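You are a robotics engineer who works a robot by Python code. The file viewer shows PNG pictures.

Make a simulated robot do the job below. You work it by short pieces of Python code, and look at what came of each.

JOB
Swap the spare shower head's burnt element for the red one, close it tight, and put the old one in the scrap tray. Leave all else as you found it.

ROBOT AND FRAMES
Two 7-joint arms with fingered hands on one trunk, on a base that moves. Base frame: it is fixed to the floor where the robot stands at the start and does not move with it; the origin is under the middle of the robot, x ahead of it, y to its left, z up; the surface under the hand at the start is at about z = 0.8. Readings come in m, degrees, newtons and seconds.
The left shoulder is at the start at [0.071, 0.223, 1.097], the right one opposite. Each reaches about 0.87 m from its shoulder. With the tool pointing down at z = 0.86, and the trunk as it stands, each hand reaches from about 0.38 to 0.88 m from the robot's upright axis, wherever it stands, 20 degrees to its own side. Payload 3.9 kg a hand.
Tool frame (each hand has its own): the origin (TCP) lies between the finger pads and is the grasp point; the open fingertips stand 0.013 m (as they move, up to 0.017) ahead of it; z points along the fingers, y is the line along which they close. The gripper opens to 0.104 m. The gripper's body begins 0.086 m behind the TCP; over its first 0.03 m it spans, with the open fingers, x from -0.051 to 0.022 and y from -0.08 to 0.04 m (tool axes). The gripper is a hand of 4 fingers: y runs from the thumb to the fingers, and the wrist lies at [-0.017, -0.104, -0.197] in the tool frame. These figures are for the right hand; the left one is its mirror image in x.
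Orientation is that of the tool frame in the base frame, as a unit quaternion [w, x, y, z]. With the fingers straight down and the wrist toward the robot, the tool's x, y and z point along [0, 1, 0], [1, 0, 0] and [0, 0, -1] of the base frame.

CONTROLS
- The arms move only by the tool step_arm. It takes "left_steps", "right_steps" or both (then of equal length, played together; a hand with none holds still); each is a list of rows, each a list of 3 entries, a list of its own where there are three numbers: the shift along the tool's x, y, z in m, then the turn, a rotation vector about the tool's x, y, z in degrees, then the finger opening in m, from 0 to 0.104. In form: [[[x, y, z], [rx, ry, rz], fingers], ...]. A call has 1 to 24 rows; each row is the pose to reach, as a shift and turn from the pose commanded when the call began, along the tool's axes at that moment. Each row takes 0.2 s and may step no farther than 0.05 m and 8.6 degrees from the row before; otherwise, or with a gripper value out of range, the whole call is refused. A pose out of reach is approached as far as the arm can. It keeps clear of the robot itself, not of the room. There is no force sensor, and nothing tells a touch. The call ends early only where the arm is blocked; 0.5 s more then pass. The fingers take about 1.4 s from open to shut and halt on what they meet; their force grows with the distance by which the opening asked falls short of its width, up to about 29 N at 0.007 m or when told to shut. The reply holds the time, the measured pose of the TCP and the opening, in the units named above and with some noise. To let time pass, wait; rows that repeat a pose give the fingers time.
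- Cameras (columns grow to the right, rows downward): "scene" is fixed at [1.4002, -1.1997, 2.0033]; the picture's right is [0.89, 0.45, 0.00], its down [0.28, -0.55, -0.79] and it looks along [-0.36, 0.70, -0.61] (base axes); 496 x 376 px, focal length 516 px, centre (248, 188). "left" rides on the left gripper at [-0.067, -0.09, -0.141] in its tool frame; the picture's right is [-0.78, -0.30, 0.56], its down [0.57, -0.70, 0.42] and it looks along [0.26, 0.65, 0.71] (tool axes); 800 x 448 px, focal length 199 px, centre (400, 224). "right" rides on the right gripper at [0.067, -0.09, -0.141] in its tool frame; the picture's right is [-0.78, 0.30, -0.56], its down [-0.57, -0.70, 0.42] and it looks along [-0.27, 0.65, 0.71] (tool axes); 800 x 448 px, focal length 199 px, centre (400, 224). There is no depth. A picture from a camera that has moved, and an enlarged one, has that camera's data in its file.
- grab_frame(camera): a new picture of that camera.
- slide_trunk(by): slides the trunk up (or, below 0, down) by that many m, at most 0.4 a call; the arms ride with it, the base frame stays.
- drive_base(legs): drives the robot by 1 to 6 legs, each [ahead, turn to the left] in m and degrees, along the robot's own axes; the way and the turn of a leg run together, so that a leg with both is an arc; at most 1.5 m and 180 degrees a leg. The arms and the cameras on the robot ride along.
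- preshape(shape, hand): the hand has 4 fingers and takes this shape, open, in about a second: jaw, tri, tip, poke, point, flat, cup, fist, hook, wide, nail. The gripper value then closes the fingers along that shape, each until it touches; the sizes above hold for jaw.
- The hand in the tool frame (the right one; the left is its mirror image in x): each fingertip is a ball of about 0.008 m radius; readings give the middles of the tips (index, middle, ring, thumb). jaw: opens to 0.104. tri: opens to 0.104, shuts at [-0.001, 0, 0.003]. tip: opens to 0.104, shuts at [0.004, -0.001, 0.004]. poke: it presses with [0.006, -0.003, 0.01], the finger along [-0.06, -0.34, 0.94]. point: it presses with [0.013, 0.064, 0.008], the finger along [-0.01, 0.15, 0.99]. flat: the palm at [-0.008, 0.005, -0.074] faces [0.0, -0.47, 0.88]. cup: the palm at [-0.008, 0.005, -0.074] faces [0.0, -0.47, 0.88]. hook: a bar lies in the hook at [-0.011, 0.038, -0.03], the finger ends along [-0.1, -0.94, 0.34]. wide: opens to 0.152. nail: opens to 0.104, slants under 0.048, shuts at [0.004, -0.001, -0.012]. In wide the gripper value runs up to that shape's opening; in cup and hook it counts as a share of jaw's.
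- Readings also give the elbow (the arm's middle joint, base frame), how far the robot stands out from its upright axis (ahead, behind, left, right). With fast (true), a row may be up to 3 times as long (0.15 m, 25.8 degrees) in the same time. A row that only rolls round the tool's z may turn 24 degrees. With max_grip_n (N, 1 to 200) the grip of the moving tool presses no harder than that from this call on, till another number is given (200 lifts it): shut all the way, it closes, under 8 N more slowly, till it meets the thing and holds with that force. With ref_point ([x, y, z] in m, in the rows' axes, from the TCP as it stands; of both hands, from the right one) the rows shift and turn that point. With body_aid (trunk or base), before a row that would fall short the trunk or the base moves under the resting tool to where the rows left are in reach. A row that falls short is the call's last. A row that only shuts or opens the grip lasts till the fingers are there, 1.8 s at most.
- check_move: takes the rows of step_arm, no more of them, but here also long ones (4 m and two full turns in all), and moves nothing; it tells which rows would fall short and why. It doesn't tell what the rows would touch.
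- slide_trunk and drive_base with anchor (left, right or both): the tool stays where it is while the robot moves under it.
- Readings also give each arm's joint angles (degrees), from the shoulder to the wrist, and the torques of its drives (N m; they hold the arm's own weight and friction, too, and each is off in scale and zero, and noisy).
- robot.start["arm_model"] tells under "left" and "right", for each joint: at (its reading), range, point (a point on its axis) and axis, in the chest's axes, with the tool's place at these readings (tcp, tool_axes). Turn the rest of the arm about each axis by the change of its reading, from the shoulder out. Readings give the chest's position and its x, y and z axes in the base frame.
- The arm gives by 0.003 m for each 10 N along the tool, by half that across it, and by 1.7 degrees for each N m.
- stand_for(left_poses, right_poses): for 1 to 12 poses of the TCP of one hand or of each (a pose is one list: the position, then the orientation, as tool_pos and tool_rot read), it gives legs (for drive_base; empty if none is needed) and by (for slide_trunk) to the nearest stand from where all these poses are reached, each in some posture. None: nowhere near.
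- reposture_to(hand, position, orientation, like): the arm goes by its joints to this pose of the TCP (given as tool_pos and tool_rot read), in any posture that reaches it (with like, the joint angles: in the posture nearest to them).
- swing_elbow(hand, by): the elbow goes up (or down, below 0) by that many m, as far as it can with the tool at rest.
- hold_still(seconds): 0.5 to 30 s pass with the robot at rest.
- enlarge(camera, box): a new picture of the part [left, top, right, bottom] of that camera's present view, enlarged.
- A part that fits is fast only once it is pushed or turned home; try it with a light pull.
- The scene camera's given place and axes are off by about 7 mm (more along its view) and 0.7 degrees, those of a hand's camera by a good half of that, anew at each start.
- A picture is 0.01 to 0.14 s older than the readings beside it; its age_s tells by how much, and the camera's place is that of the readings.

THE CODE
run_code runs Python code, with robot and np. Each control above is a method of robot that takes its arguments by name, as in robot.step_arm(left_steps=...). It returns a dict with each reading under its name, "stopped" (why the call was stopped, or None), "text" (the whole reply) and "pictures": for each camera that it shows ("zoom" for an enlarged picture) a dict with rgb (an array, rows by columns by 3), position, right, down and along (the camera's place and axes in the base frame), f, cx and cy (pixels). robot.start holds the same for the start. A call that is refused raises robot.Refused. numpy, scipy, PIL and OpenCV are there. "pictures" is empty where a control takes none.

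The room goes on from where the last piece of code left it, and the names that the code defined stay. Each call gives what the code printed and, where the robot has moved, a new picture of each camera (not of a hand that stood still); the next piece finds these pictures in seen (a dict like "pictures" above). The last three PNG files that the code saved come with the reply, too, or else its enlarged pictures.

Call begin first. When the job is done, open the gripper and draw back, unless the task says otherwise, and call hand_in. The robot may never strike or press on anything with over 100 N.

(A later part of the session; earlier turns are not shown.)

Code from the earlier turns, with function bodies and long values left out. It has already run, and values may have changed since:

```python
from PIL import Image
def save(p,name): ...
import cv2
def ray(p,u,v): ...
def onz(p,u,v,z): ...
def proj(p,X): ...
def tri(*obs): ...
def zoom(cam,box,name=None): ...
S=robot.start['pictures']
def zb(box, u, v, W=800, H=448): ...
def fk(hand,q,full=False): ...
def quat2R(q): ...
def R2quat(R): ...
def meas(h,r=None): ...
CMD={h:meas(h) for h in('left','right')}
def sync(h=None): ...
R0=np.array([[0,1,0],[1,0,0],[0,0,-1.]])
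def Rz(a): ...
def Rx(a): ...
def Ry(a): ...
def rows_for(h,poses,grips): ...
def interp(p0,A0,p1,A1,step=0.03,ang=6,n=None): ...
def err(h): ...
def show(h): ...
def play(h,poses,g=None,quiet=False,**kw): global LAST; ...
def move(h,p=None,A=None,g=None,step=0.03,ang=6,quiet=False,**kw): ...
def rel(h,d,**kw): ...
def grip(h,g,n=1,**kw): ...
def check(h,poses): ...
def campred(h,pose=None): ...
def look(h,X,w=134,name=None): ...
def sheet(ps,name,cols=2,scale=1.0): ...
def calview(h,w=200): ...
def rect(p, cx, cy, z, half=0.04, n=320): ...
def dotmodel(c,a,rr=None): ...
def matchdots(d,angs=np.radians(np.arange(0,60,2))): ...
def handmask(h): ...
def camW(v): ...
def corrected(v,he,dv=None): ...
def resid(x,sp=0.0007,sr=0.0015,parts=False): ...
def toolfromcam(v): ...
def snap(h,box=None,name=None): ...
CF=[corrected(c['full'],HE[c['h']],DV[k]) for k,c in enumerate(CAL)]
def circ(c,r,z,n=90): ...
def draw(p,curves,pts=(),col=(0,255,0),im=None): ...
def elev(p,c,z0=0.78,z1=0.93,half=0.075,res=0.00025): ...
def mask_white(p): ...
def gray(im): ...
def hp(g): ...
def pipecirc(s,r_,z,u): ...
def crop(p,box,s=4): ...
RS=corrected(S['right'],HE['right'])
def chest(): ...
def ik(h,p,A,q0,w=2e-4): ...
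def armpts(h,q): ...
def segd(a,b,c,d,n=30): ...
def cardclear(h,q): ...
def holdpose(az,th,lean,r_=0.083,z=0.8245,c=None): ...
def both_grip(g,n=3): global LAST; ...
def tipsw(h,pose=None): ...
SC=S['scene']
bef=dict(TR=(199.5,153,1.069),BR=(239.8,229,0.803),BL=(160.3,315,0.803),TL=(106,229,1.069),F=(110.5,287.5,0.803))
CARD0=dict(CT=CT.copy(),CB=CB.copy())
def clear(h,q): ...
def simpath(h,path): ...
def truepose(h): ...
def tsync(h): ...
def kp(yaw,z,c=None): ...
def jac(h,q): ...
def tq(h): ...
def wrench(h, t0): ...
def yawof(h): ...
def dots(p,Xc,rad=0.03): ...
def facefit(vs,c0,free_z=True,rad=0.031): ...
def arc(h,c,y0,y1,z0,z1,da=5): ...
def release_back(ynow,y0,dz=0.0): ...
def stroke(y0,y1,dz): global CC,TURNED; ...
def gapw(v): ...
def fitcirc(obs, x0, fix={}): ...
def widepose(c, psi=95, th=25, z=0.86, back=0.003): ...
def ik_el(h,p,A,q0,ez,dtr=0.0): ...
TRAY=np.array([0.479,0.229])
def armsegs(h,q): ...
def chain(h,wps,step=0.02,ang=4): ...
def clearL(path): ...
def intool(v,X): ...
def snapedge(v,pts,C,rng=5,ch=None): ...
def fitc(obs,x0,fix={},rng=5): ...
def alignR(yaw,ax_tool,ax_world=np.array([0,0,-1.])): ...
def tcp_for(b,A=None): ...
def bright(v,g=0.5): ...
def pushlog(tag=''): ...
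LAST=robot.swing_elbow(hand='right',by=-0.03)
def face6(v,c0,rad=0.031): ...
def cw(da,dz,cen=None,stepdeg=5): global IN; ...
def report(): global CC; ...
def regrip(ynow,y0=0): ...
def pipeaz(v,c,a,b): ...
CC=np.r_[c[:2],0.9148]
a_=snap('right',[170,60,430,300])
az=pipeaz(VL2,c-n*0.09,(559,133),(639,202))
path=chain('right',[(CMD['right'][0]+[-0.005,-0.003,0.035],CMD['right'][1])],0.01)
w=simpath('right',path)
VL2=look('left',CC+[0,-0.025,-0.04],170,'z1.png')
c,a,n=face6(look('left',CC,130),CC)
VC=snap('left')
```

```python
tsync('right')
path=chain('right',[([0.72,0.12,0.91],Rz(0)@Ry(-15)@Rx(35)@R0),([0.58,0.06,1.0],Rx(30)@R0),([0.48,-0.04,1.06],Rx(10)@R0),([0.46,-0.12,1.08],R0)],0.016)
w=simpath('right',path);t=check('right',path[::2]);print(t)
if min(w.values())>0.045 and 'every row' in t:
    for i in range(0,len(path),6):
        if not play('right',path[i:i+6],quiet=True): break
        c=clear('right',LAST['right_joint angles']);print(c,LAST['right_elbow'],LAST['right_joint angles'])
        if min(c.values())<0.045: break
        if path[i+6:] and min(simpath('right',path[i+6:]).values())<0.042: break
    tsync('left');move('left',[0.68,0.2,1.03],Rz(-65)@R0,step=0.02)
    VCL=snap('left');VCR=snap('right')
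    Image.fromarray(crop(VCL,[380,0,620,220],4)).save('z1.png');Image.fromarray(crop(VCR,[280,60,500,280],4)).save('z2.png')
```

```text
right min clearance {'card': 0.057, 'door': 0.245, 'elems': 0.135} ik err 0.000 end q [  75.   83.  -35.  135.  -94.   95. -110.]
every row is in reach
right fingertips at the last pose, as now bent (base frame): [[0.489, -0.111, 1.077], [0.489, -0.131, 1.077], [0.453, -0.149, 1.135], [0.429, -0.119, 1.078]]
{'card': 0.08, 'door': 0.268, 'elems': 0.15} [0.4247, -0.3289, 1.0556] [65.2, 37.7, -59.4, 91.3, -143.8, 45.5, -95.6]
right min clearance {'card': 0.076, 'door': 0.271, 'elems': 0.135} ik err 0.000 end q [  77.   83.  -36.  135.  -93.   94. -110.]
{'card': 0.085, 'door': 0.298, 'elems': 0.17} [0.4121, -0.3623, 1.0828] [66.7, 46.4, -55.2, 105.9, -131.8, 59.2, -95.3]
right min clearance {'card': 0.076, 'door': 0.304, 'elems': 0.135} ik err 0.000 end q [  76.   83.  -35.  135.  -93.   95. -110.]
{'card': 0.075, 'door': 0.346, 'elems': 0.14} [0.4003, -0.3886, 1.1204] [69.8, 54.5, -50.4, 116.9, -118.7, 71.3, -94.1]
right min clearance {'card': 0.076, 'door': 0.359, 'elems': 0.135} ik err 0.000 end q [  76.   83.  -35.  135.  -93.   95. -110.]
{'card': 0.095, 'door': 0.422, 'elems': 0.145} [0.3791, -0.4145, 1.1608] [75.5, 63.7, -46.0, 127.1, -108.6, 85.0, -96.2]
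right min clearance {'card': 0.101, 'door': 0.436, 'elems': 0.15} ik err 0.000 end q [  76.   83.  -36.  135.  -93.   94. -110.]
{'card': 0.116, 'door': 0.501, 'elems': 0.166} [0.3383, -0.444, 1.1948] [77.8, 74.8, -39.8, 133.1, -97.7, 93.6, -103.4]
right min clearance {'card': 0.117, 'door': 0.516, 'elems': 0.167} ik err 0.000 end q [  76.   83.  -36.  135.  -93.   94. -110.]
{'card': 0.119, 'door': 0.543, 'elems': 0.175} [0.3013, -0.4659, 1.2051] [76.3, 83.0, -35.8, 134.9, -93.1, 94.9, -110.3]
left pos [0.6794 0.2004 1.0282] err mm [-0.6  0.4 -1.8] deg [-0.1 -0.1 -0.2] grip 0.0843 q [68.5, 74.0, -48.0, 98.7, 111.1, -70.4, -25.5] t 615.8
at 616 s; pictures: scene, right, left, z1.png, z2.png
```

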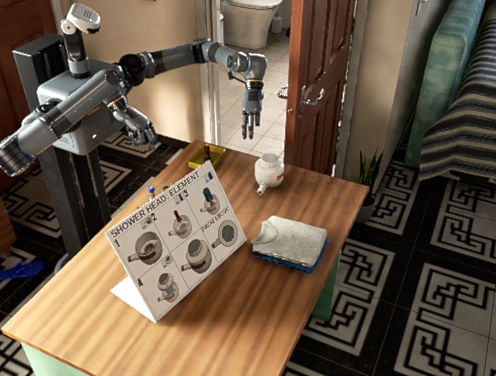

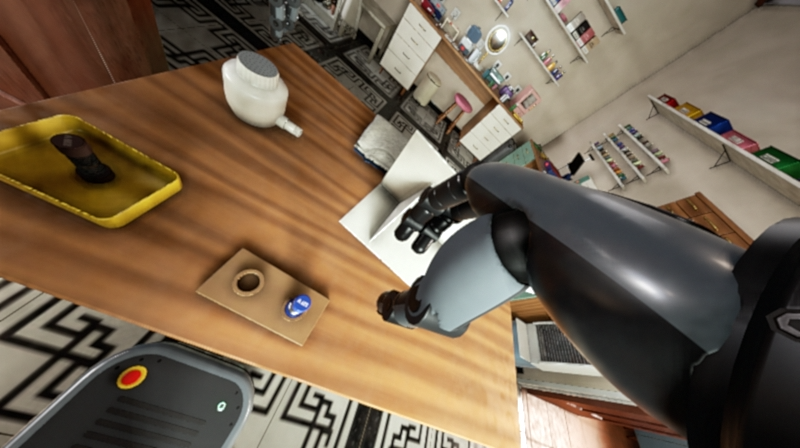

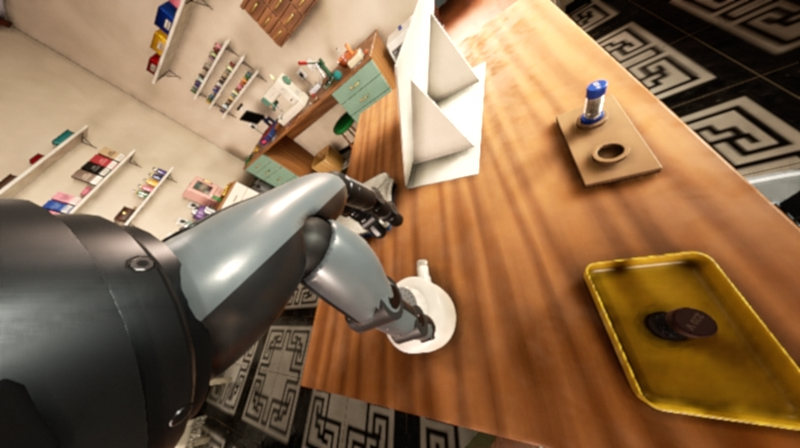

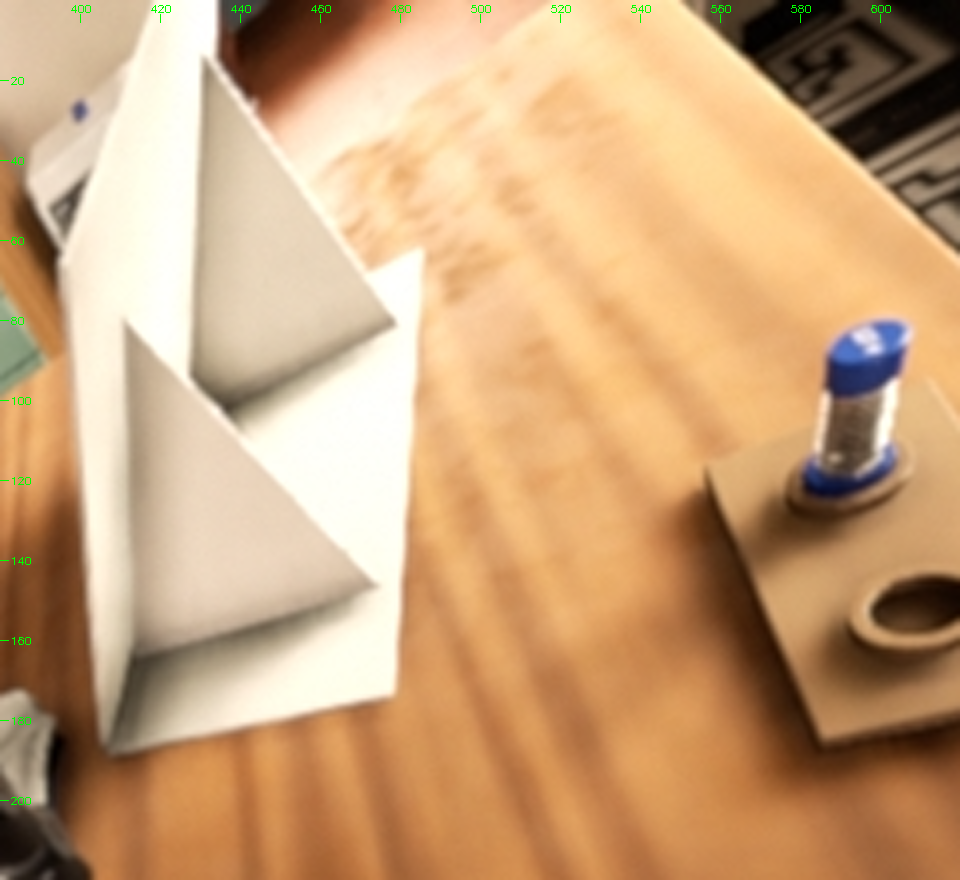

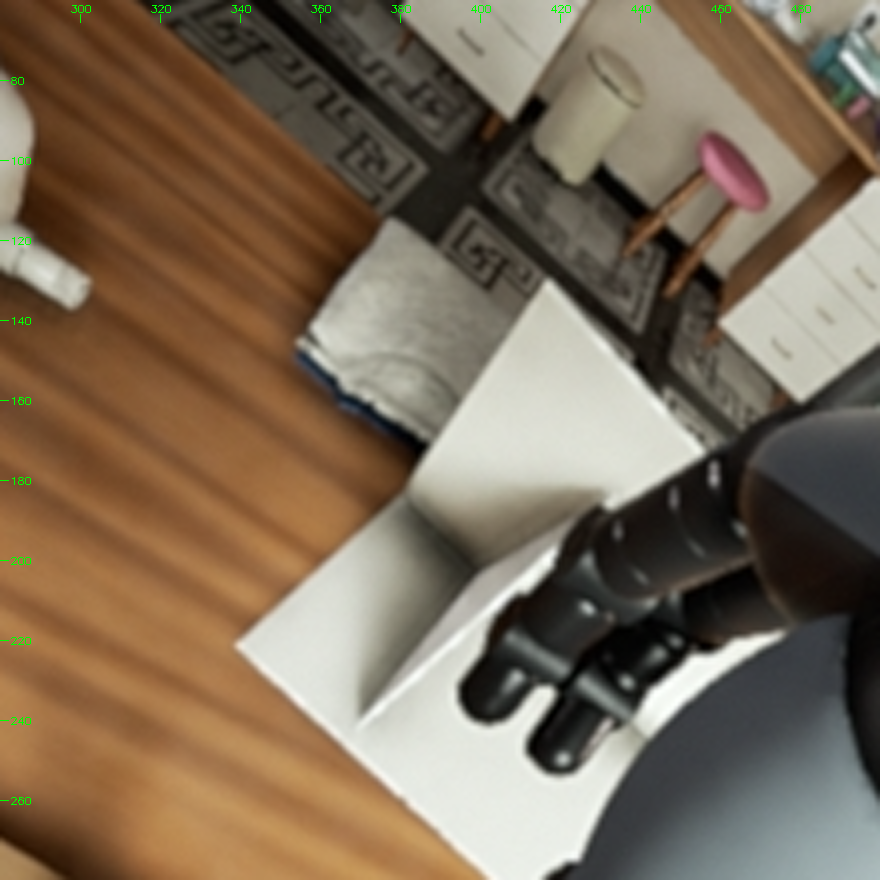

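```python
F1,e=tri((VCL,478.5,173.5),(VCR,338.5,221));print('foot near',F1,e,onz(VCL,478.5,173.5,0.803))
B1,e=tri((VCL,407,188),(VCR,381.5,183));print('bottom',B1,e,onz(VCL,407,188,0.803))
F2=onz(VCL,485.5,62,0.803);print('foot far',F2)
print('gusset',onz(VCL,474.5,146,0.804),onz(VCL,413.5,164,0.804))
print('orig',onz(CF[3],495,156,0.803),onz(CF[3],419,183,0.803),onz(RS,346,246,0.803),onz(RS,496,358,0.803))
Fn=onz(VCL,478.5,173.5,0.803);Bn=onz(VCL,407,188,0.803)
ex=(Bn-Fn)/np.linalg.norm(Bn-Fn);ey=np.array([-ex[1],ex[0],0]);print('yaw now',np.degrees(np.arctan2(ex[1],ex[0])),np.degrees(np.arctan2(*(Fn-F2)[:2])))
o,d=ray(VCR,416.5,130);T=o+d*((Bn-o)@ey)/(d@ey);print('top',T)
Fo=onz(CF[3],495,156,0.803);Bo=onz(CF[3],419,183,0.803);print('yaw orig',np.degrees(np.arctan2(*(Bo-Fo)[[1,0]])),'shift',Fo-Fn,Bo-Bn)
save(dict(rgb=crop(CF[3],[380,0,620,220],4)),'z1.png')
```

```text
foot near [ 0.6386 -0.0661  0.805 ] [0.0005 0.0005] [ 0.6393 -0.0683  0.803 ]
bottom [ 0.8274 -0.1017  0.8068] [0.0019 0.0019] [ 0.8279 -0.1035  0.803 ]
foot far [ 0.5662 -0.4801  0.803 ]
gusset [ 0.6374 -0.1546  0.804 ] [ 0.8086 -0.184   0.804 ]
orig [ 0.5937 -0.0558  0.803 ] [ 0.7842 -0.0763  0.803 ] [ 0.5979 -0.0544  0.803 ] [ 0.5648 -0.4764  0.803 ]
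yaw now -10.577119145490874 10.066028510304426
top [ 0.6648 -0.073   1.0744]
yaw orig -6.149061939146089 shift [-0.0456  0.0125  0.    ] [-0.0437  0.0271  0.    ]
at 616 s; pictures: z1.png
```

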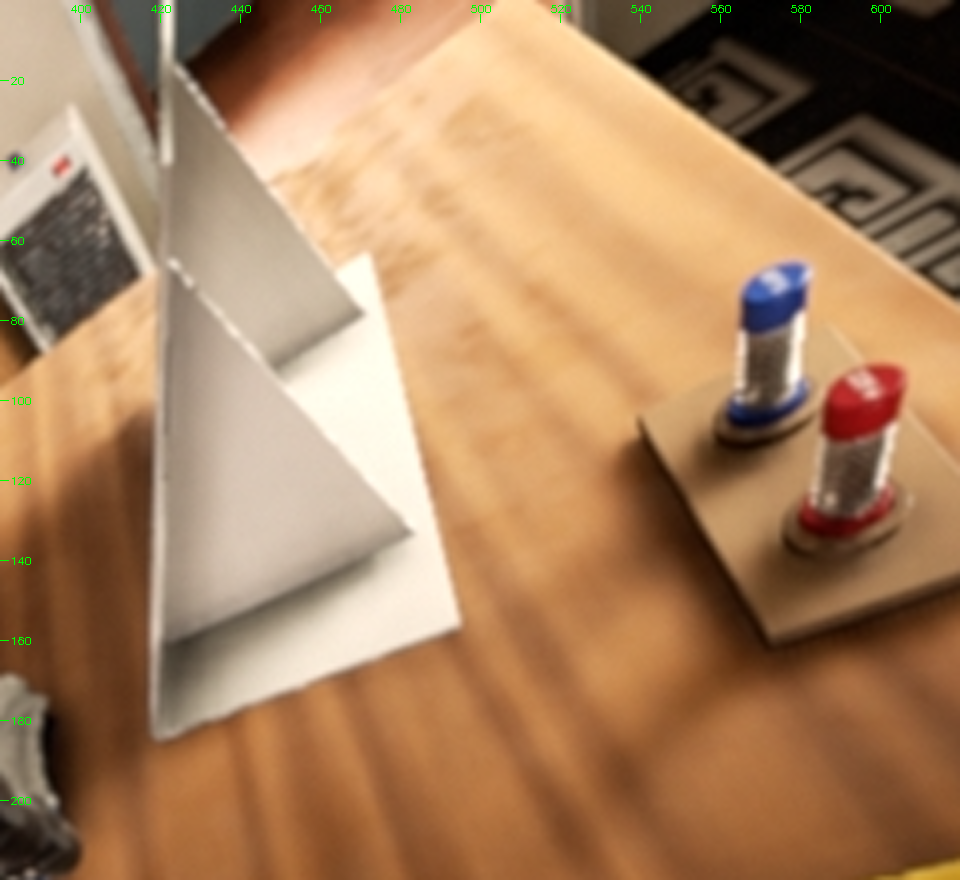

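```python
Bc=np.array([0.8276,-0.1025,0.805]);Tc=np.array([0.6648,-0.073,1.0744])
ex=Rz(-10.3)@np.array([1,0,0.]);ey=Rz(-10.3)@np.array([0,1,0.])
dd=(Bc-Tc)/np.linalg.norm(Bc-Tc);dd-=ey*(dd@ey);dd/=np.linalg.norm(dd);nn=np.cross(ey,dd);nn*=np.sign(nn[2]);print(dd,nn)
th=np.radians(38);zt_=-np.cos(th)*ey+np.sin(th)*dd;AC=np.stack([np.cross(nn,zt_),nn,zt_],1)
GP=Bc+(Tc-Bc)*0.31-ey*0.016;print(GP)
preG=GP+ey*0.065
def clearL2(path):
    q=LAST['left_joint angles'];w={};emax=0
    ob={'head':(np.array([0.757,0.222,0.82]),np.array([0.757,0.222,0.875]),0.056),'pipe':(np.array([0.765,0.17,0.824]),np.array([0.769,0.124,0.824]),0.013),'old':(np.r_[TRAY,0.81],np.r_[TRAY,0.875],0.015),'blue':(np.array([0.443,-0.09,0.81]),np.array([0.443,-0.09,0.88]),0.015),'cardedge':(Bc,Tc,0.003)}
    for p,A in path:
        q,e=ik('left',p,A,q);emax=max(emax,e);sg=armsegs('left',q)
        for k,(c,d,r0) in ob.items(): w[k]=round(min(w.get(k,9),min(segd(a,b,c,d)-r_-r0 for a,b,r_ in (sg[:5] if k=='cardedge' else sg))),3)
        w['table']=round(min(w.get('table',9),min(min(a[2],b[2])-r_-0.8 for a,b,r_ in sg)),3);w['door']=min(w.get('door',9),clear('left',q)['door'])
    print({k:float(v) for k,v in w.items()},'ik',round(emax,4),q.round(0));return w
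tsync('left')
path=chain('left',[(preG+[-0.04,0.03,0.08],AC),(preG,AC)],0.02,5)
w=clearL2(path);w2=clearL2(path+interp(*path[-1],GP,AC,0.015));print(check('left',path+[(GP,AC),(GP+[-0.04,0.02,0],Rz(5)@AC)]))
```

```text
[ 0.5149 -0.0936 -0.8521] [ 0.8384 -0.1524  0.5233]
[ 0.7743 -0.1091  0.8885]
{'head': 0.025, 'pipe': 0.057, 'old': 0.022, 'blue': 0.246, 'cardedge': 0.056, 'table': 0.042, 'door': 0.099} ik 0.0003 [ 50.  37. -60.  82.  66.   1.  39.]
{'head': 0.025, 'pipe': 0.057, 'old': -0.026, 'blue': 0.206, 'cardedge': -0.009, 'table': 0.042, 'door': 0.099} ik 0.0003 [ 43.  22. -47.  79.  50.  -9.  38.]
every row is in reach
left fingertips at the last pose, as now bent (base frame): [[0.774, -0.102, 0.919], [0.784, -0.09, 0.904], [0.73, -0.027, 0.892], [0.693, -0.087, 0.859]]
at 616 s; pictures: scene
```

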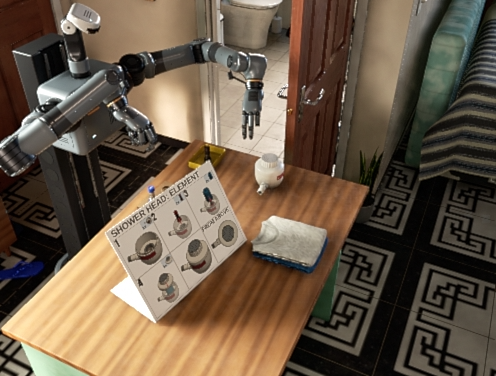

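```python
def cardgrasp(thd,frac,inset=0.017):
    th=np.radians(thd);z_=-np.cos(th)*ey+np.sin(th)*dd
    return Bc+(Tc-Bc)*frac-ey*inset,np.stack([np.cross(nn,z_),nn,z_],1)
OB={'head':(np.array([0.757,0.222,0.82]),np.array([0.757,0.222,0.875]),0.056),'old':(np.r_[TRAY,0.81],np.r_[TRAY,0.875],0.015),'blue':(np.array([0.443,-0.09,0.81]),np.array([0.443,-0.09,0.88]),0.015),'edge':(Bc,Tc,0.003)}
def cl3(q):
    sg=armsegs('left',q)
    return {k:round(float(min(segd(a,b,c,d)-r_-r0 for a,b,r_ in (sg[:4] if k=='edge' else sg))),3) for k,(c,d,r0) in OB.items()}
for thd in (30,38,48):
  for frac in (0.33,0.45):
    GP,AC=cardgrasp(thd,frac)
    for ez in (1.04,1.10):
        q,e=ik_el('left',GP,AC,[60,50,-65,85,90,-20,10],ez);q2,e2=ik_el('left',GP+ey*0.06,AC,q,ez)
        print(thd,frac,ez,q.round(0),'%.3f'%e,cl3(q),'| pre',q2.round(0),'%.3f'%e2,cl3(q2)['head'])
```

```text
30 0.33 1.04 [ 66.  35. -82.  78.  89.  18.  36.] 0.000 {'head': 0.06, 'old': 0.051, 'blue': 0.231, 'edge': 0.095} | pre [ 63.  41. -83.  78.  71.  21.  54.] 0.000 0.009
30 0.33 1.1 [  81.   34. -103.   78.  103.   31.   39.] 0.000 {'head': 0.06, 'old': 0.099, 'blue': 0.232, 'edge': 0.095} | pre [  78.   40. -104.   78.   92.   33.   50.] 0.000 0.009
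30 0.45 1.04 [ 62.  40. -71.  88. 109.   9.  13.] 0.000 {'head': 0.078, 'old': 0.069, 'blue': 0.224, 'edge': 0.095} | pre [ 60.  46. -74.  88.  76.  13.  45.] 0.000 0.034
30 0.45 1.1 [ 77.  41. -92.  88. 109.  23.  27.] 0.000 {'head': 0.078, 'old': 0.106, 'blue': 0.224, 'edge': 0.095} | pre [ 74.  48. -93.  89.  93.  25.  41.] 0.000 0.034
38 0.33 1.04 [ 64.  36. -68.  79. 150.   4. -33.] 0.000 {'head': 0.081, 'old': 0.073, 'blue': 0.218, 'edge': 0.086} | pre [ 60.  42. -63.  77. 164.  -6. -49.] 0.006 0.034
38 0.33 1.1 [ 79.  37. -93.  83. 123.  21.  10.] 0.000 {'head': 0.082, 'old': 0.11, 'blue': 0.218, 'edge': 0.086} | pre [ 76.  44. -94.  85. 108.  21.  25.] 0.000 0.034
38 0.45 1.04 [ 65.  41. -67.  85. 164.   5. -45.] 0.065 {'head': 0.099, 'old': 0.096, 'blue': 0.212, 'edge': 0.088} | pre [ 61.  48. -64.  87. 156.  -0. -38.] 0.060 0.056
38 0.45 1.1 [ 75.  43. -82.  90. 142.  15. -13.] 0.000 {'head': 0.103, 'old': 0.118, 'blue': 0.213, 'edge': 0.086} | pre [ 72.  50. -83.  93. 123.  13.   5.] 0.000 0.059
48 0.33 1.04 [ 63.  35. -76.  70. -60.  -8. 172.] 0.064 {'head': 0.11, 'old': 0.047, 'blue': 0.195, 'edge': 0.07} | pre [ 57.  41. -68.  73. -65.  -2. 172.] 0.137 0.08
48 0.33 1.1 [ 78.  38. -84.  82. 164.  16. -38.] 0.007 {'head': 0.112, 'old': 0.125, 'blue': 0.199, 'edge': 0.073} | pre [ 74.  46. -82.  85. 158.  11. -34.] 0.000 0.065
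48 0.45 1.04 [ 63.  40. -77.  80. -44. -11. 157.] 0.000 {'head': 0.128, 'old': 0.061, 'blue': 0.198, 'edge': 0.073} | pre [ 58.  46. -69.  80. -62.  -2. 172.] 0.035 0.092
48 0.45 1.1 [ 80.  43. -85.  90. 164.  19. -36.] 0.100 {'head': 0.128, 'old': 0.134, 'blue': 0.197, 'edge': 0.078} | pre [ 75.  51. -81.  92. 164.  13. -38.] 0.070 0.084
at 616 s; pictures: none, as the robot has not moved
```

```python
GP,AC=cardgrasp(33,0.43);preG=GP+ey*0.05
qg,e=ik_el('left',GP,AC,[77,41,-92,88,109,23,27],1.12);print(GP,qg.round(0),e,cl3(qg))
P1=np.array([0.70,0.04,1.01])
q1,e=ik_el('left',P1,AC,qg,1.18);print(q1.round(0),e,cl3(q1))
q0=np.array(LAST['left_joint angles'])
for s in np.linspace(0,1,9):
    q=q0+(q1-q0)*s;pts,P,A=armpts('left',q);print(P.round(3),cl3(q),clear('left',q))
q=q1
for p,A in interp(P1,AC,preG,AC,0.02)+interp(preG,AC,GP,AC,0.02)+interp(GP,AC,GP+[-0.04,0.02,0],Rz(5)@AC,0.02):
    q,e=ik('left',p,A,q);print(q.round(0),round(e,3),cl3(q),armpts('left',q)[0][3].round(2))
```

```text
[ 0.7546 -0.1065  0.9208] [ 82.  41. -97.  88. 117.  25.  22.] 5.62157196920426e-15 {'head': 0.083, 'old': 0.118, 'blue': 0.221, 'edge': 0.092}
[ 83.  74. -96. 115. 102.  21.  36.] 1.0797925819775886e-11 {'head': 0.101, 'old': 0.138, 'blue': 0.241, 'edge': 0.223}
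[0.679 0.201 1.029] {'head': 0.081, 'old': 0.202, 'blue': 0.33, 'edge': 0.314} {'card': 0.194, 'door': 0.097, 'elems': 0.299}
[0.695 0.17  1.017] {'head': 0.082, 'old': 0.2, 'blue': 0.325, 'edge': 0.29} {'card': 0.168, 'door': 0.111, 'elems': 0.3}
[0.708 0.141 1.008] {'head': 0.077, 'old': 0.204, 'blue': 0.323, 'edge': 0.27} {'card': 0.146, 'door': 0.124, 'elems': 0.303}
[0.716 0.115 1.001] {'head': 0.077, 'old': 0.211, 'blue': 0.32, 'edge': 0.252} {'card': 0.127, 'door': 0.137, 'elems': 0.286}
[0.721 0.091 0.997] {'head': 0.086, 'old': 0.22, 'blue': 0.3, 'edge': 0.238} {'card': 0.111, 'door': 0.147, 'elems': 0.271}
[0.722 0.071 0.996] {'head': 0.101, 'old': 0.208, 'blue': 0.283, 'edge': 0.228} {'card': 0.098, 'door': 0.157, 'elems': 0.258}
[0.718 0.056 0.998] {'head': 0.109, 'old': 0.186, 'blue': 0.267, 'edge': 0.222} {'card': 0.089, 'door': 0.166, 'elems': 0.246}
[0.711 0.045 1.003] {'head': 0.105, 'old': 0.162, 'blue': 0.253, 'edge': 0.22} {'card': 0.082, 'door': 0.175, 'elems': 0.235}
[0.7  0.04 1.01] {'head': 0.101, 'old': 0.138, 'blue': 0.241, 'edge': 0.223} {'card': 0.08, 'door': 0.183, 'elems': 0.224}
[ 83.  71. -96. 113. 104.  21.  34.] 0.0 {'head': 0.091, 'old': 0.133, 'blue': 0.237, 'edge': 0.212} [0.36 0.43 1.17]
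[ 83.  68. -96. 110. 105.  22.  32.] 0.0 {'head': 0.082, 'old': 0.128, 'blue': 0.235, 'edge': 0.201} [0.37 0.42 1.17]
[ 82.  64. -96. 107. 106.  22.  31.] 0.0 {'head': 0.073, 'old': 0.124, 'blue': 0.234, 'edge': 0.191} [0.39 0.41 1.16]
[ 81.  61. -96. 104. 106.  23.  31.] 0.0 {'head': 0.066, 'old': 0.121, 'blue': 0.234, 'edge': 0.18} [0.4  0.4  1.15]
[ 81.  57. -96. 101. 106.  23.  30.] 0.0 {'head': 0.06, 'old': 0.117, 'blue': 0.235, 'edge': 0.169} [0.41 0.39 1.14]
[ 80.  54. -96.  97. 106.  24.  31.] 0.0 {'head': 0.055, 'old': 0.114, 'blue': 0.238, 'edge': 0.158} [0.41 0.37 1.13]
[ 79.  50. -96.  93. 105.  24.  31.] 0.0 {'head': 0.05, 'old': 0.11, 'blue': 0.242, 'edge': 0.147} [0.42 0.36 1.12]
[ 78.  47. -96.  89. 104.  24.  32.] 0.0 {'head': 0.046, 'old': 0.106, 'blue': 0.247, 'edge': 0.137} [0.43 0.35 1.11]
[ 79.  45. -96.  89. 109.  24.  28.] 0.0 {'head': 0.058, 'old': 0.109, 'blue': 0.242, 'edge': 0.121} [0.43 0.34 1.12]
[ 80.  43. -96.  89. 113.  25.  25.] 0.0 {'head': 0.07, 'old': 0.113, 'blue': 0.233, 'edge': 0.106} [0.44 0.33 1.12]
[ 81.  41. -97.  88. 117.  25.  22.] 0.0 {'head': 0.083, 'old': 0.118, 'blue': 0.221, 'edge': 0.092} [0.44 0.31 1.12]
[ 83.  43. -99.  93. 124.  28.  16.] 0.0 {'head': 0.093, 'old': 0.115, 'blue': 0.209, 'edge': 0.101} [0.44 0.32 1.13]
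[  85.   45. -100.   97.  130.   31.   11.] 0.0 {'head': 0.103, 'old': 0.11, 'blue': 0.198, 'edge': 0.112} [0.44 0.33 1.14]
[  86.   47. -102.  101.  135.   34.    7.] 0.0 {'head': 0.114, 'old': 0.104, 'blue': 0.187, 'edge': 0.123} [0.43 0.34 1.15]
at 616 s; pictures: none, as the robot has not moved
```

```python
grip('left',0.05,3,quiet=True)
LAST=robot.reposture_to(hand='left',position=[float(x) for x in P1],orientation=R2quat(AC),like=[float(x) for x in q1])
print(LAST['stopped'],LAST['left_joint angles'],LAST['left_elbow'],cl3(LAST['left_joint angles']));tsync('left')
path=interp(*CMD['left'],preG,AC,0.015)
for i in range(0,len(path),4):
    if not play('left',path[i:i+4],quiet=True): break
    c=cl3(LAST['left_joint angles']);print(LAST['left_joint angles'],c)
    if min(c.values())<0.035: break
tsync('left');print(CMD['left'][0]-preG)
look('scene',GP,110,'z1.png');VL2=look('left',GP,260)
Image.fromarray(draw(VL2,[np.array([Bc,Tc])],[GP])).save('z2.png')
```

```text
None [80.0, 74.4, -92.3, 115.0, 102.0, 19.2, 34.4] [0.3464, 0.4447, 1.1761] {'head': 0.102, 'old': 0.138, 'blue': 0.242, 'edge': 0.223}
[78.0, 63.3, -92.1, 105.8, 104.5, 20.4, 30.7] {'head': 0.071, 'old': 0.123, 'blue': 0.234, 'edge': 0.189}
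[75.7, 52.6, -91.6, 95.5, 103.7, 21.3, 29.9] {'head': 0.052, 'old': 0.109, 'blue': 0.24, 'edge': 0.155}
[76.1, 46.4, -93.6, 88.9, 102.2, 22.9, 32.1] {'head': 0.045, 'old': 0.104, 'blue': 0.247, 'edge': 0.137}
[-0.0003 -0.0002 -0.0002]
at 623 s; pictures: scene, left, z1.png, z2.png
```

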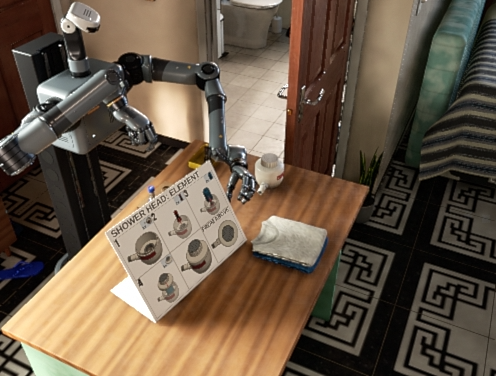

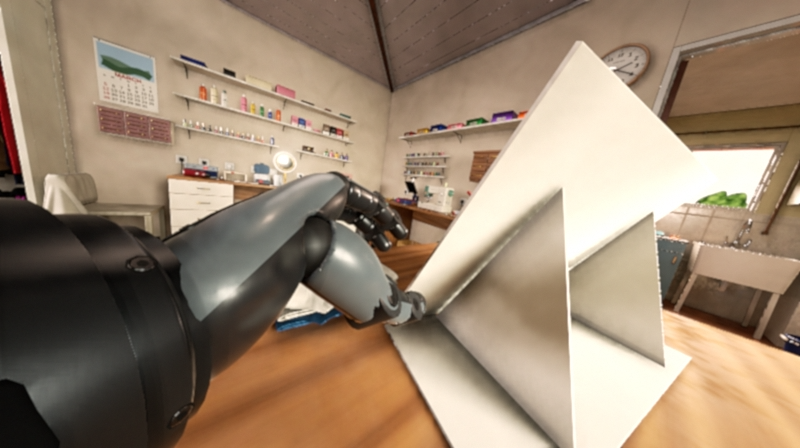

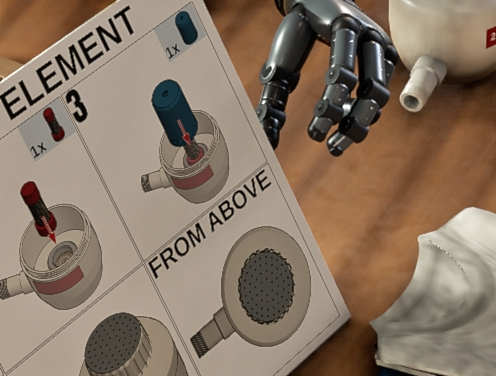

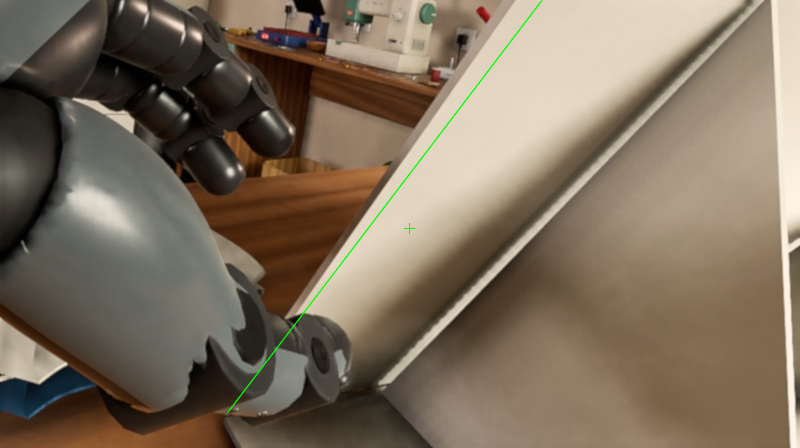

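```python
VF=snap('left');T2,e=tri((VF,580,42),(VCR,416.5,130));print(T2,e)
Tc=T2.copy()
# edge line in this view, taken in the plane of the card's side
pts=[]
for uv in ((508,2),(400,162),(298,305)):
    o,d=ray(VL2,*uv);X=o+d*((Bc-o)@ey)/(d@ey);pts.append(X);print(X,((X-GP)@nn*1000).round(1))
off=np.mean([(X-GP)@nn for X in pts[:2]]);GP2=GP+nn*off;print(off,(Tc-GP)@nn)
move('left',GP2,AC,step=0.008);print(cl3(LAST['left_joint angles']))
look('scene',GP,110,'z1.png');look('left',GP,220,'z2.png');
```

```text
[ 0.6815 -0.0748  1.0654] [0.0013 0.0013]
[ 0.7225 -0.0834  0.993 ] 7.4
[ 0.7485 -0.0881  0.9457] 5.2
[ 0.7873 -0.0952  0.8795] 4.1
0.006263442337760406 0.009576293708589758
left pos [ 0.7602 -0.1067  0.9238] err mm [ 0.4  0.8 -0.3] deg [ 0.1  0.1 -0.1] grip 0.051 q [78.4, 40.3, -92.4, 86.4, 114.3, 21.9, 21.4] t 625.1
{'head': 0.081, 'old': 0.116, 'blue': 0.227, 'edge': 0.089}
at 625 s; pictures: scene, left, z1.png, z2.png
```

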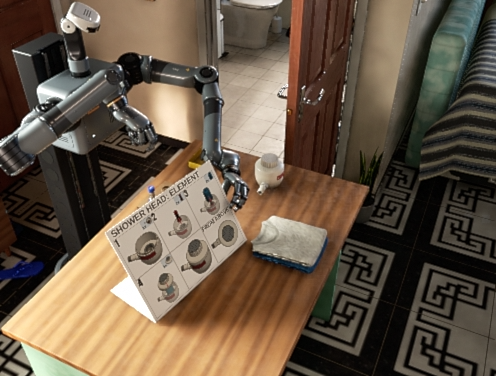

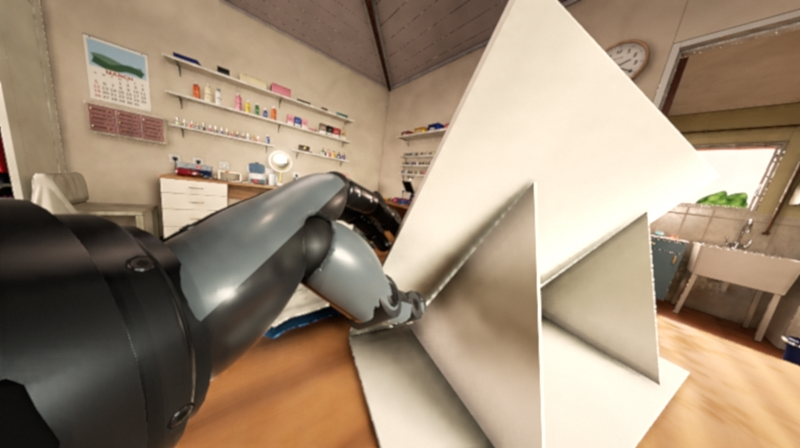

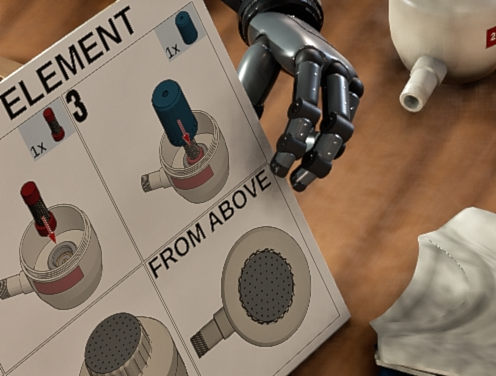

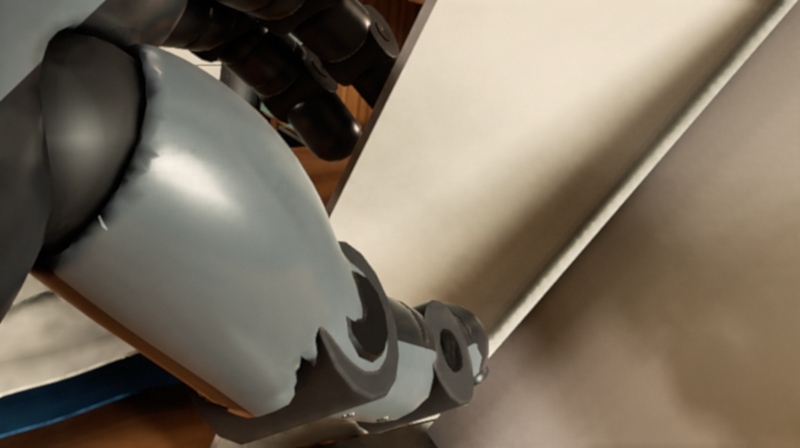

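```python
rel('left',-ey*0.005,quiet=True)
play('left',[CMD['left']]*8,[0.042,0.034,0.027,0.02,0.014,0.009,0.005,0.002],max_grip_n=12)
grip('left',0.0,2);print(LAST['left_fingertips'])
PV=np.array([0.566,-0.48,0]);p0,A0=CMD['left']
def slide(a0,a1):
    return play('left',[(PV+Rz(a)@(p0-PV)+[0,0,0.001],Rz(a)@A0) for a in np.linspace(a0,a1,9)[1:]])
slide(0,2.7)
sheet([crop(S['scene'],[95,140,265,330],4),crop(snap('scene'),[95,140,265,330],4)],'z1.png')
```

```text
left pos [ 0.7584 -0.1122  0.9242] err mm [-0.5  0.2  0.1] deg [-0.1  0.  -0. ] grip 0.0078 q [78.8, 39.7, -92.6, 86.3, 115.9, 22.0, 20.2] t 630.1
left pos [ 0.7583 -0.1118  0.9253] err mm [-0.6  0.6  1.2] deg [-0.2 -0.1 -0.1] grip 0.006 q [78.8, 39.8, -92.6, 86.3, 115.8, 22.0, 20.2] t 630.9
[[-0.0085, 0.0083, 0.0015], [0.0114, 0.008, 0.0028], [0.0307, -0.0053, -0.0647], [-0.0002, -0.0074, 0.0018]]
left pos [ 0.7409 -0.1045  0.9259] err mm [-0.5 -0.8  0.8] deg [ 0.1 -0.2 -0.1] grip 0.0041 q [81.5, 43.0, -95.4, 92.9, 127.7, 26.4, 10.6] t 632.8
at 633 s; pictures: scene, left, z1.png
```

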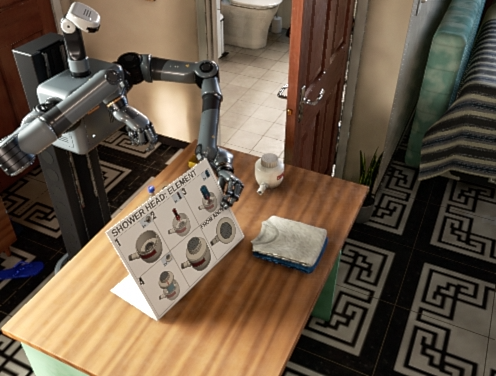

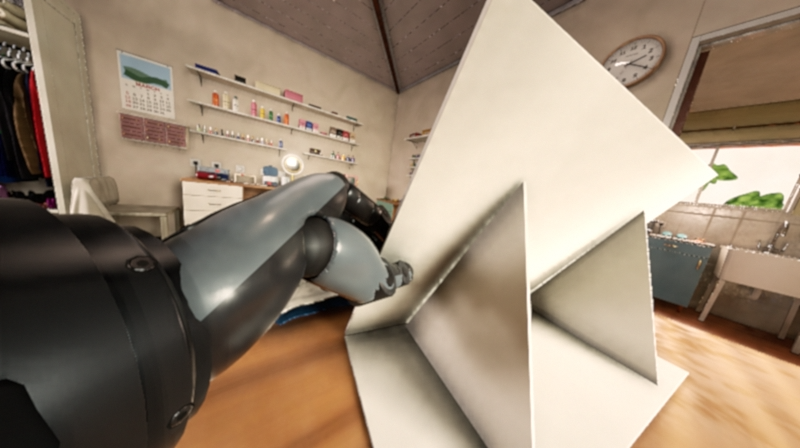

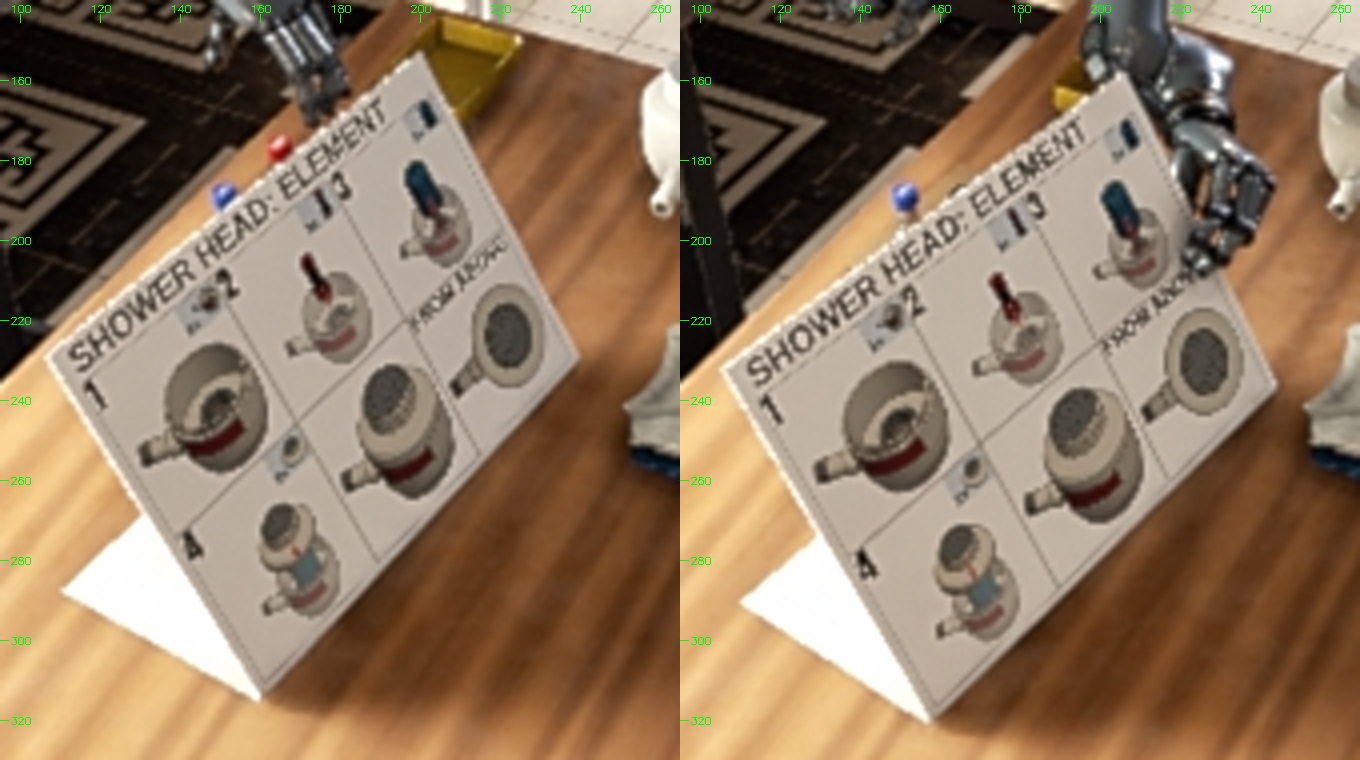

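```python
now=dict(TR=(205.5,157.5,1.069),BR=(244,236,0.803),BL=(157.5,320.5,0.803),TL=(105,232,1.069),F=(110,290.5,0.803))
for k in bef: print(k,(onz(SC,*bef[k])-onz(SC,*now[k]))[:2])
tr_=np.array([-0.006,0.010,0.001])
play('left',[(PV+Rz(2.7+3.1*s)@(p0-PV)+tr_*[s,s,1],Rz(2.7+3.1*s)@A0) for s in np.linspace(0,1,12)[1:]])
print(cl3(LAST['left_joint angles']))
sheet([crop(S['scene'],[95,140,265,330],4),crop(snap('scene'),[95,140,265,330],4)],'z1.png')
```

```text
TR [-0.0303  0.0132]
BR [-0.0289  0.0245]
BL [-0.004   0.0197]
TL [-0.0052  0.0105]
F [-0.0062  0.0101]
left pos [ 0.7131 -0.0838  0.925 ] err mm [-1.7  1.  -0.1] deg [-0.1  0.  -0.1] grip 0.0041 q [83.1, 48.2, -97.7, 102.0, 136.0, 32.3, 3.5] t 635.5
{'head': 0.115, 'old': 0.103, 'blue': 0.189, 'edge': 0.124}
at 635 s; pictures: scene, left, z1.png
```

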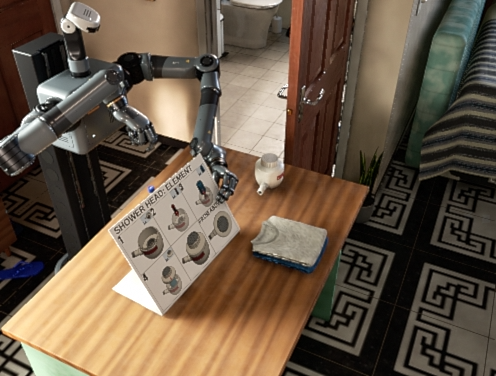

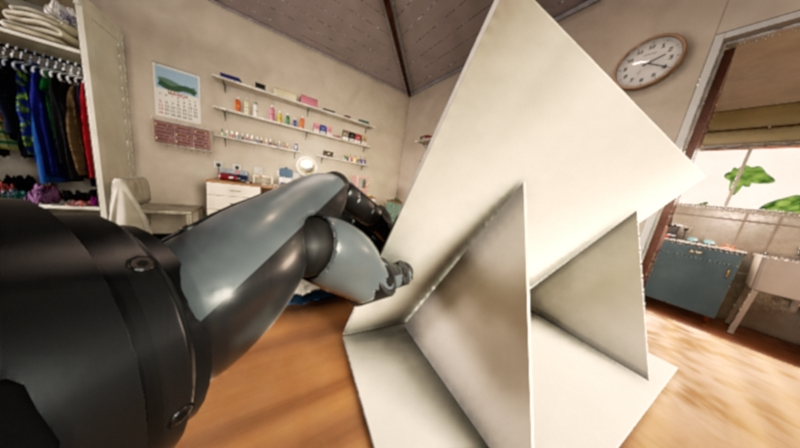

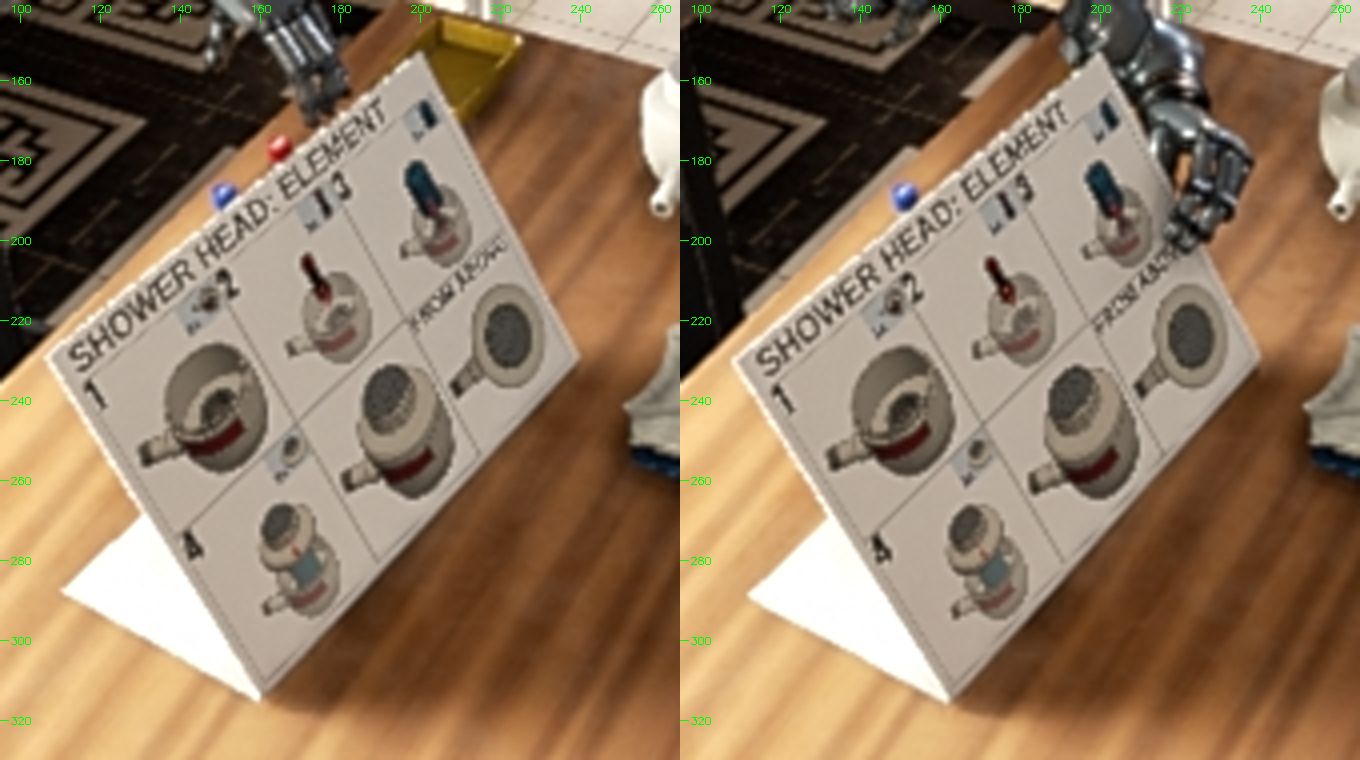

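```python
play('left',[CMD['left']]*6,[0.006,0.012,0.02,0.03,0.04,0.05])
CT=CARD0['CT'].copy();CB=np.array([0.782,-0.072,0.805]);CT2=np.array([0.597,-0.48,1.069]);Bc=CB.copy();Tc=CT.copy();OB['edge']=(Bc,Tc,0.003)
ey2=Rz(5.8)@ey;tsync('left');p1,A1=CMD['left']
path=chain('left',[(p1+ey2*0.05+[0,0,0.005],A1),(p1+ey2*0.12+[0,0,0.07],A1),(np.array([0.68,0.10,1.08]),A1)],0.015)
q=LAST['left_joint angles'];worst={}
for p,A in path:
    q,e=ik('left',p,A,q)
    for k,v in cl3(q).items(): worst[k]=min(worst.get(k,9),v)
print(worst,q.round(0));t=check('left',path);print(t)
if min(worst.values())>0.04 and 'every row' in t:
    for i in range(0,len(path),5):
        if not play('left',path[i:i+5],quiet=True): break
        c=cl3(LAST['left_joint angles']);print(LAST['left_joint angles'],c)
        if min(c.values())<0.035: break
```

```text
left pos [ 0.7129 -0.0837  0.9249] err mm [-1.9  1.1 -0.2] deg [-0.2  0.2 -0.2] grip 0.0477 q [83.1, 48.2, -97.7, 102.1, 136.0, 32.2, 3.5] t 638.6
{'head': 0.08, 'old': 0.089, 'blue': 0.194, 'edge': 0.099} [ 83.  90. -88. 125. 112.  13.  31.]
every row is in reach
left fingertips at the last pose, as now bent (base frame): [[0.704, 0.089, 1.102], [0.715, 0.099, 1.088], [0.678, 0.161, 1.08], [0.654, 0.099, 1.062]]
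[80.3, 58.1, -95.8, 106.3, 127.3, 27.9, 9.8] {'head': 0.08, 'old': 0.093, 'blue': 0.212, 'edge': 0.141}
[84.8, 68.6, -96.8, 111.6, 122.2, 23.4, 18.4] {'head': 0.084, 'old': 0.119, 'blue': 0.239, 'edge': 0.181}
[86.1, 80.9, -93.7, 119.4, 118.6, 17.7, 23.7] {'head': 0.122, 'old': 0.151, 'blue': 0.262, 'edge': 0.22}
[86.0, 90.6, -89.4, 125.0, 113.4, 12.6, 31.1] {'head': 0.161, 'old': 0.188, 'blue': 0.288, 'edge': 0.254}
at 644 s; pictures: scene, left
```

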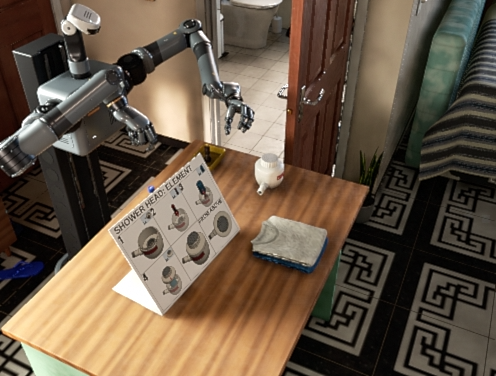

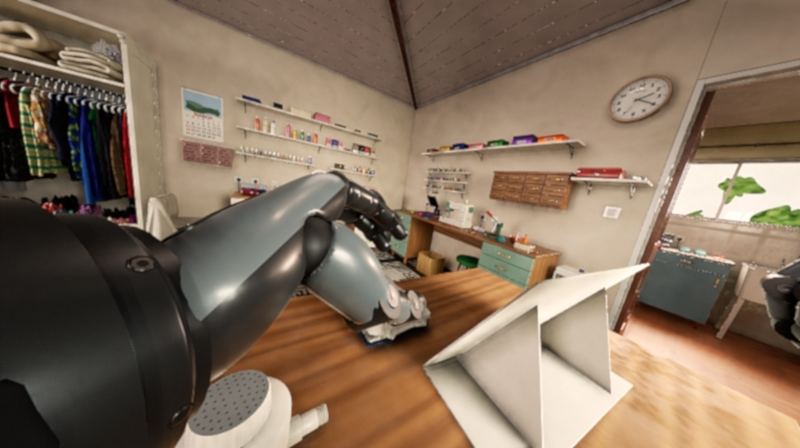

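```python
PN=np.array([0.53,0.36,1.10]);AN=Rz(-20)@R0
qn,e=ik('left',PN,AN,[15,85,20,125,95,-85,15]);print(qn.round(0),e)
q0=np.array(LAST['left_joint angles']);mn=9
for s in np.linspace(0,1,11):
    q=q0+(qn-q0)*s;c={**cl3(q),**clear('left',q)};mn=min(mn,min(c.values()))
print('min clearance',mn)
if mn>0.06:
    LAST=robot.reposture_to(hand='left',position=[float(x) for x in PN],orientation=R2quat(AN),like=[float(x) for x in qn]);print(LAST['stopped']);sync()
    grip('left',0.104,3);grip('right',0.09,3)
    print(clear('right',LAST['right_joint angles']))
    a=look('left',np.r_[TRAY,0.83],230);b=look('left',[0.757,0.21,0.86],130);c=look('right',[0.44,-0.05,0.83],190);d=look('scene',[0.757,0.21,0.86],70)
    sheet([a,b,c,d],'z1.png')
    face6(look('left',[0.757,0.222,0.915],90),np.array([0.757,0.222,0.9147]))
    sheet([cv2.resize(np.asarray(S['scene']['rgb']).astype(np.uint8),None,fx=1.6,fy=1.6),cv2.resize(np.asarray(snap('scene')['rgb']).astype(np.uint8),None,fx=1.6,fy=1.6)],'z2.png')
```

```text
[  5.  77.  34. 127.  92. -93.  15.] 4.339993777370743e-05
min clearance 0.077
None
left pos [0.5303 0.359  1.1007] err mm [ 0.  -0.2  0. ] deg [-0.1 -0.1 -0.2] grip 0.0951 q [-1.3, 81.1, 37.3, 127.0, 95.0, -88.1, 15.3] t 653.8
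right pos [ 0.4597 -0.12    1.0808] err mm [-0.1  0.   0.2] deg [0. 0. 0.] grip 0.0915 q [76.6, 82.5, -35.4, 134.4, -92.9, 95.6, -110.5] t 655.3
{'card': 0.076, 'door': 0.543, 'elems': 0.175}
face6 [0.758  0.2207 0.9144] ang 21.1 tilt deg [-0.02  0.04] n 60 med 0.07
at 659 s; pictures: scene, right, left, z1.png, z2.png
```

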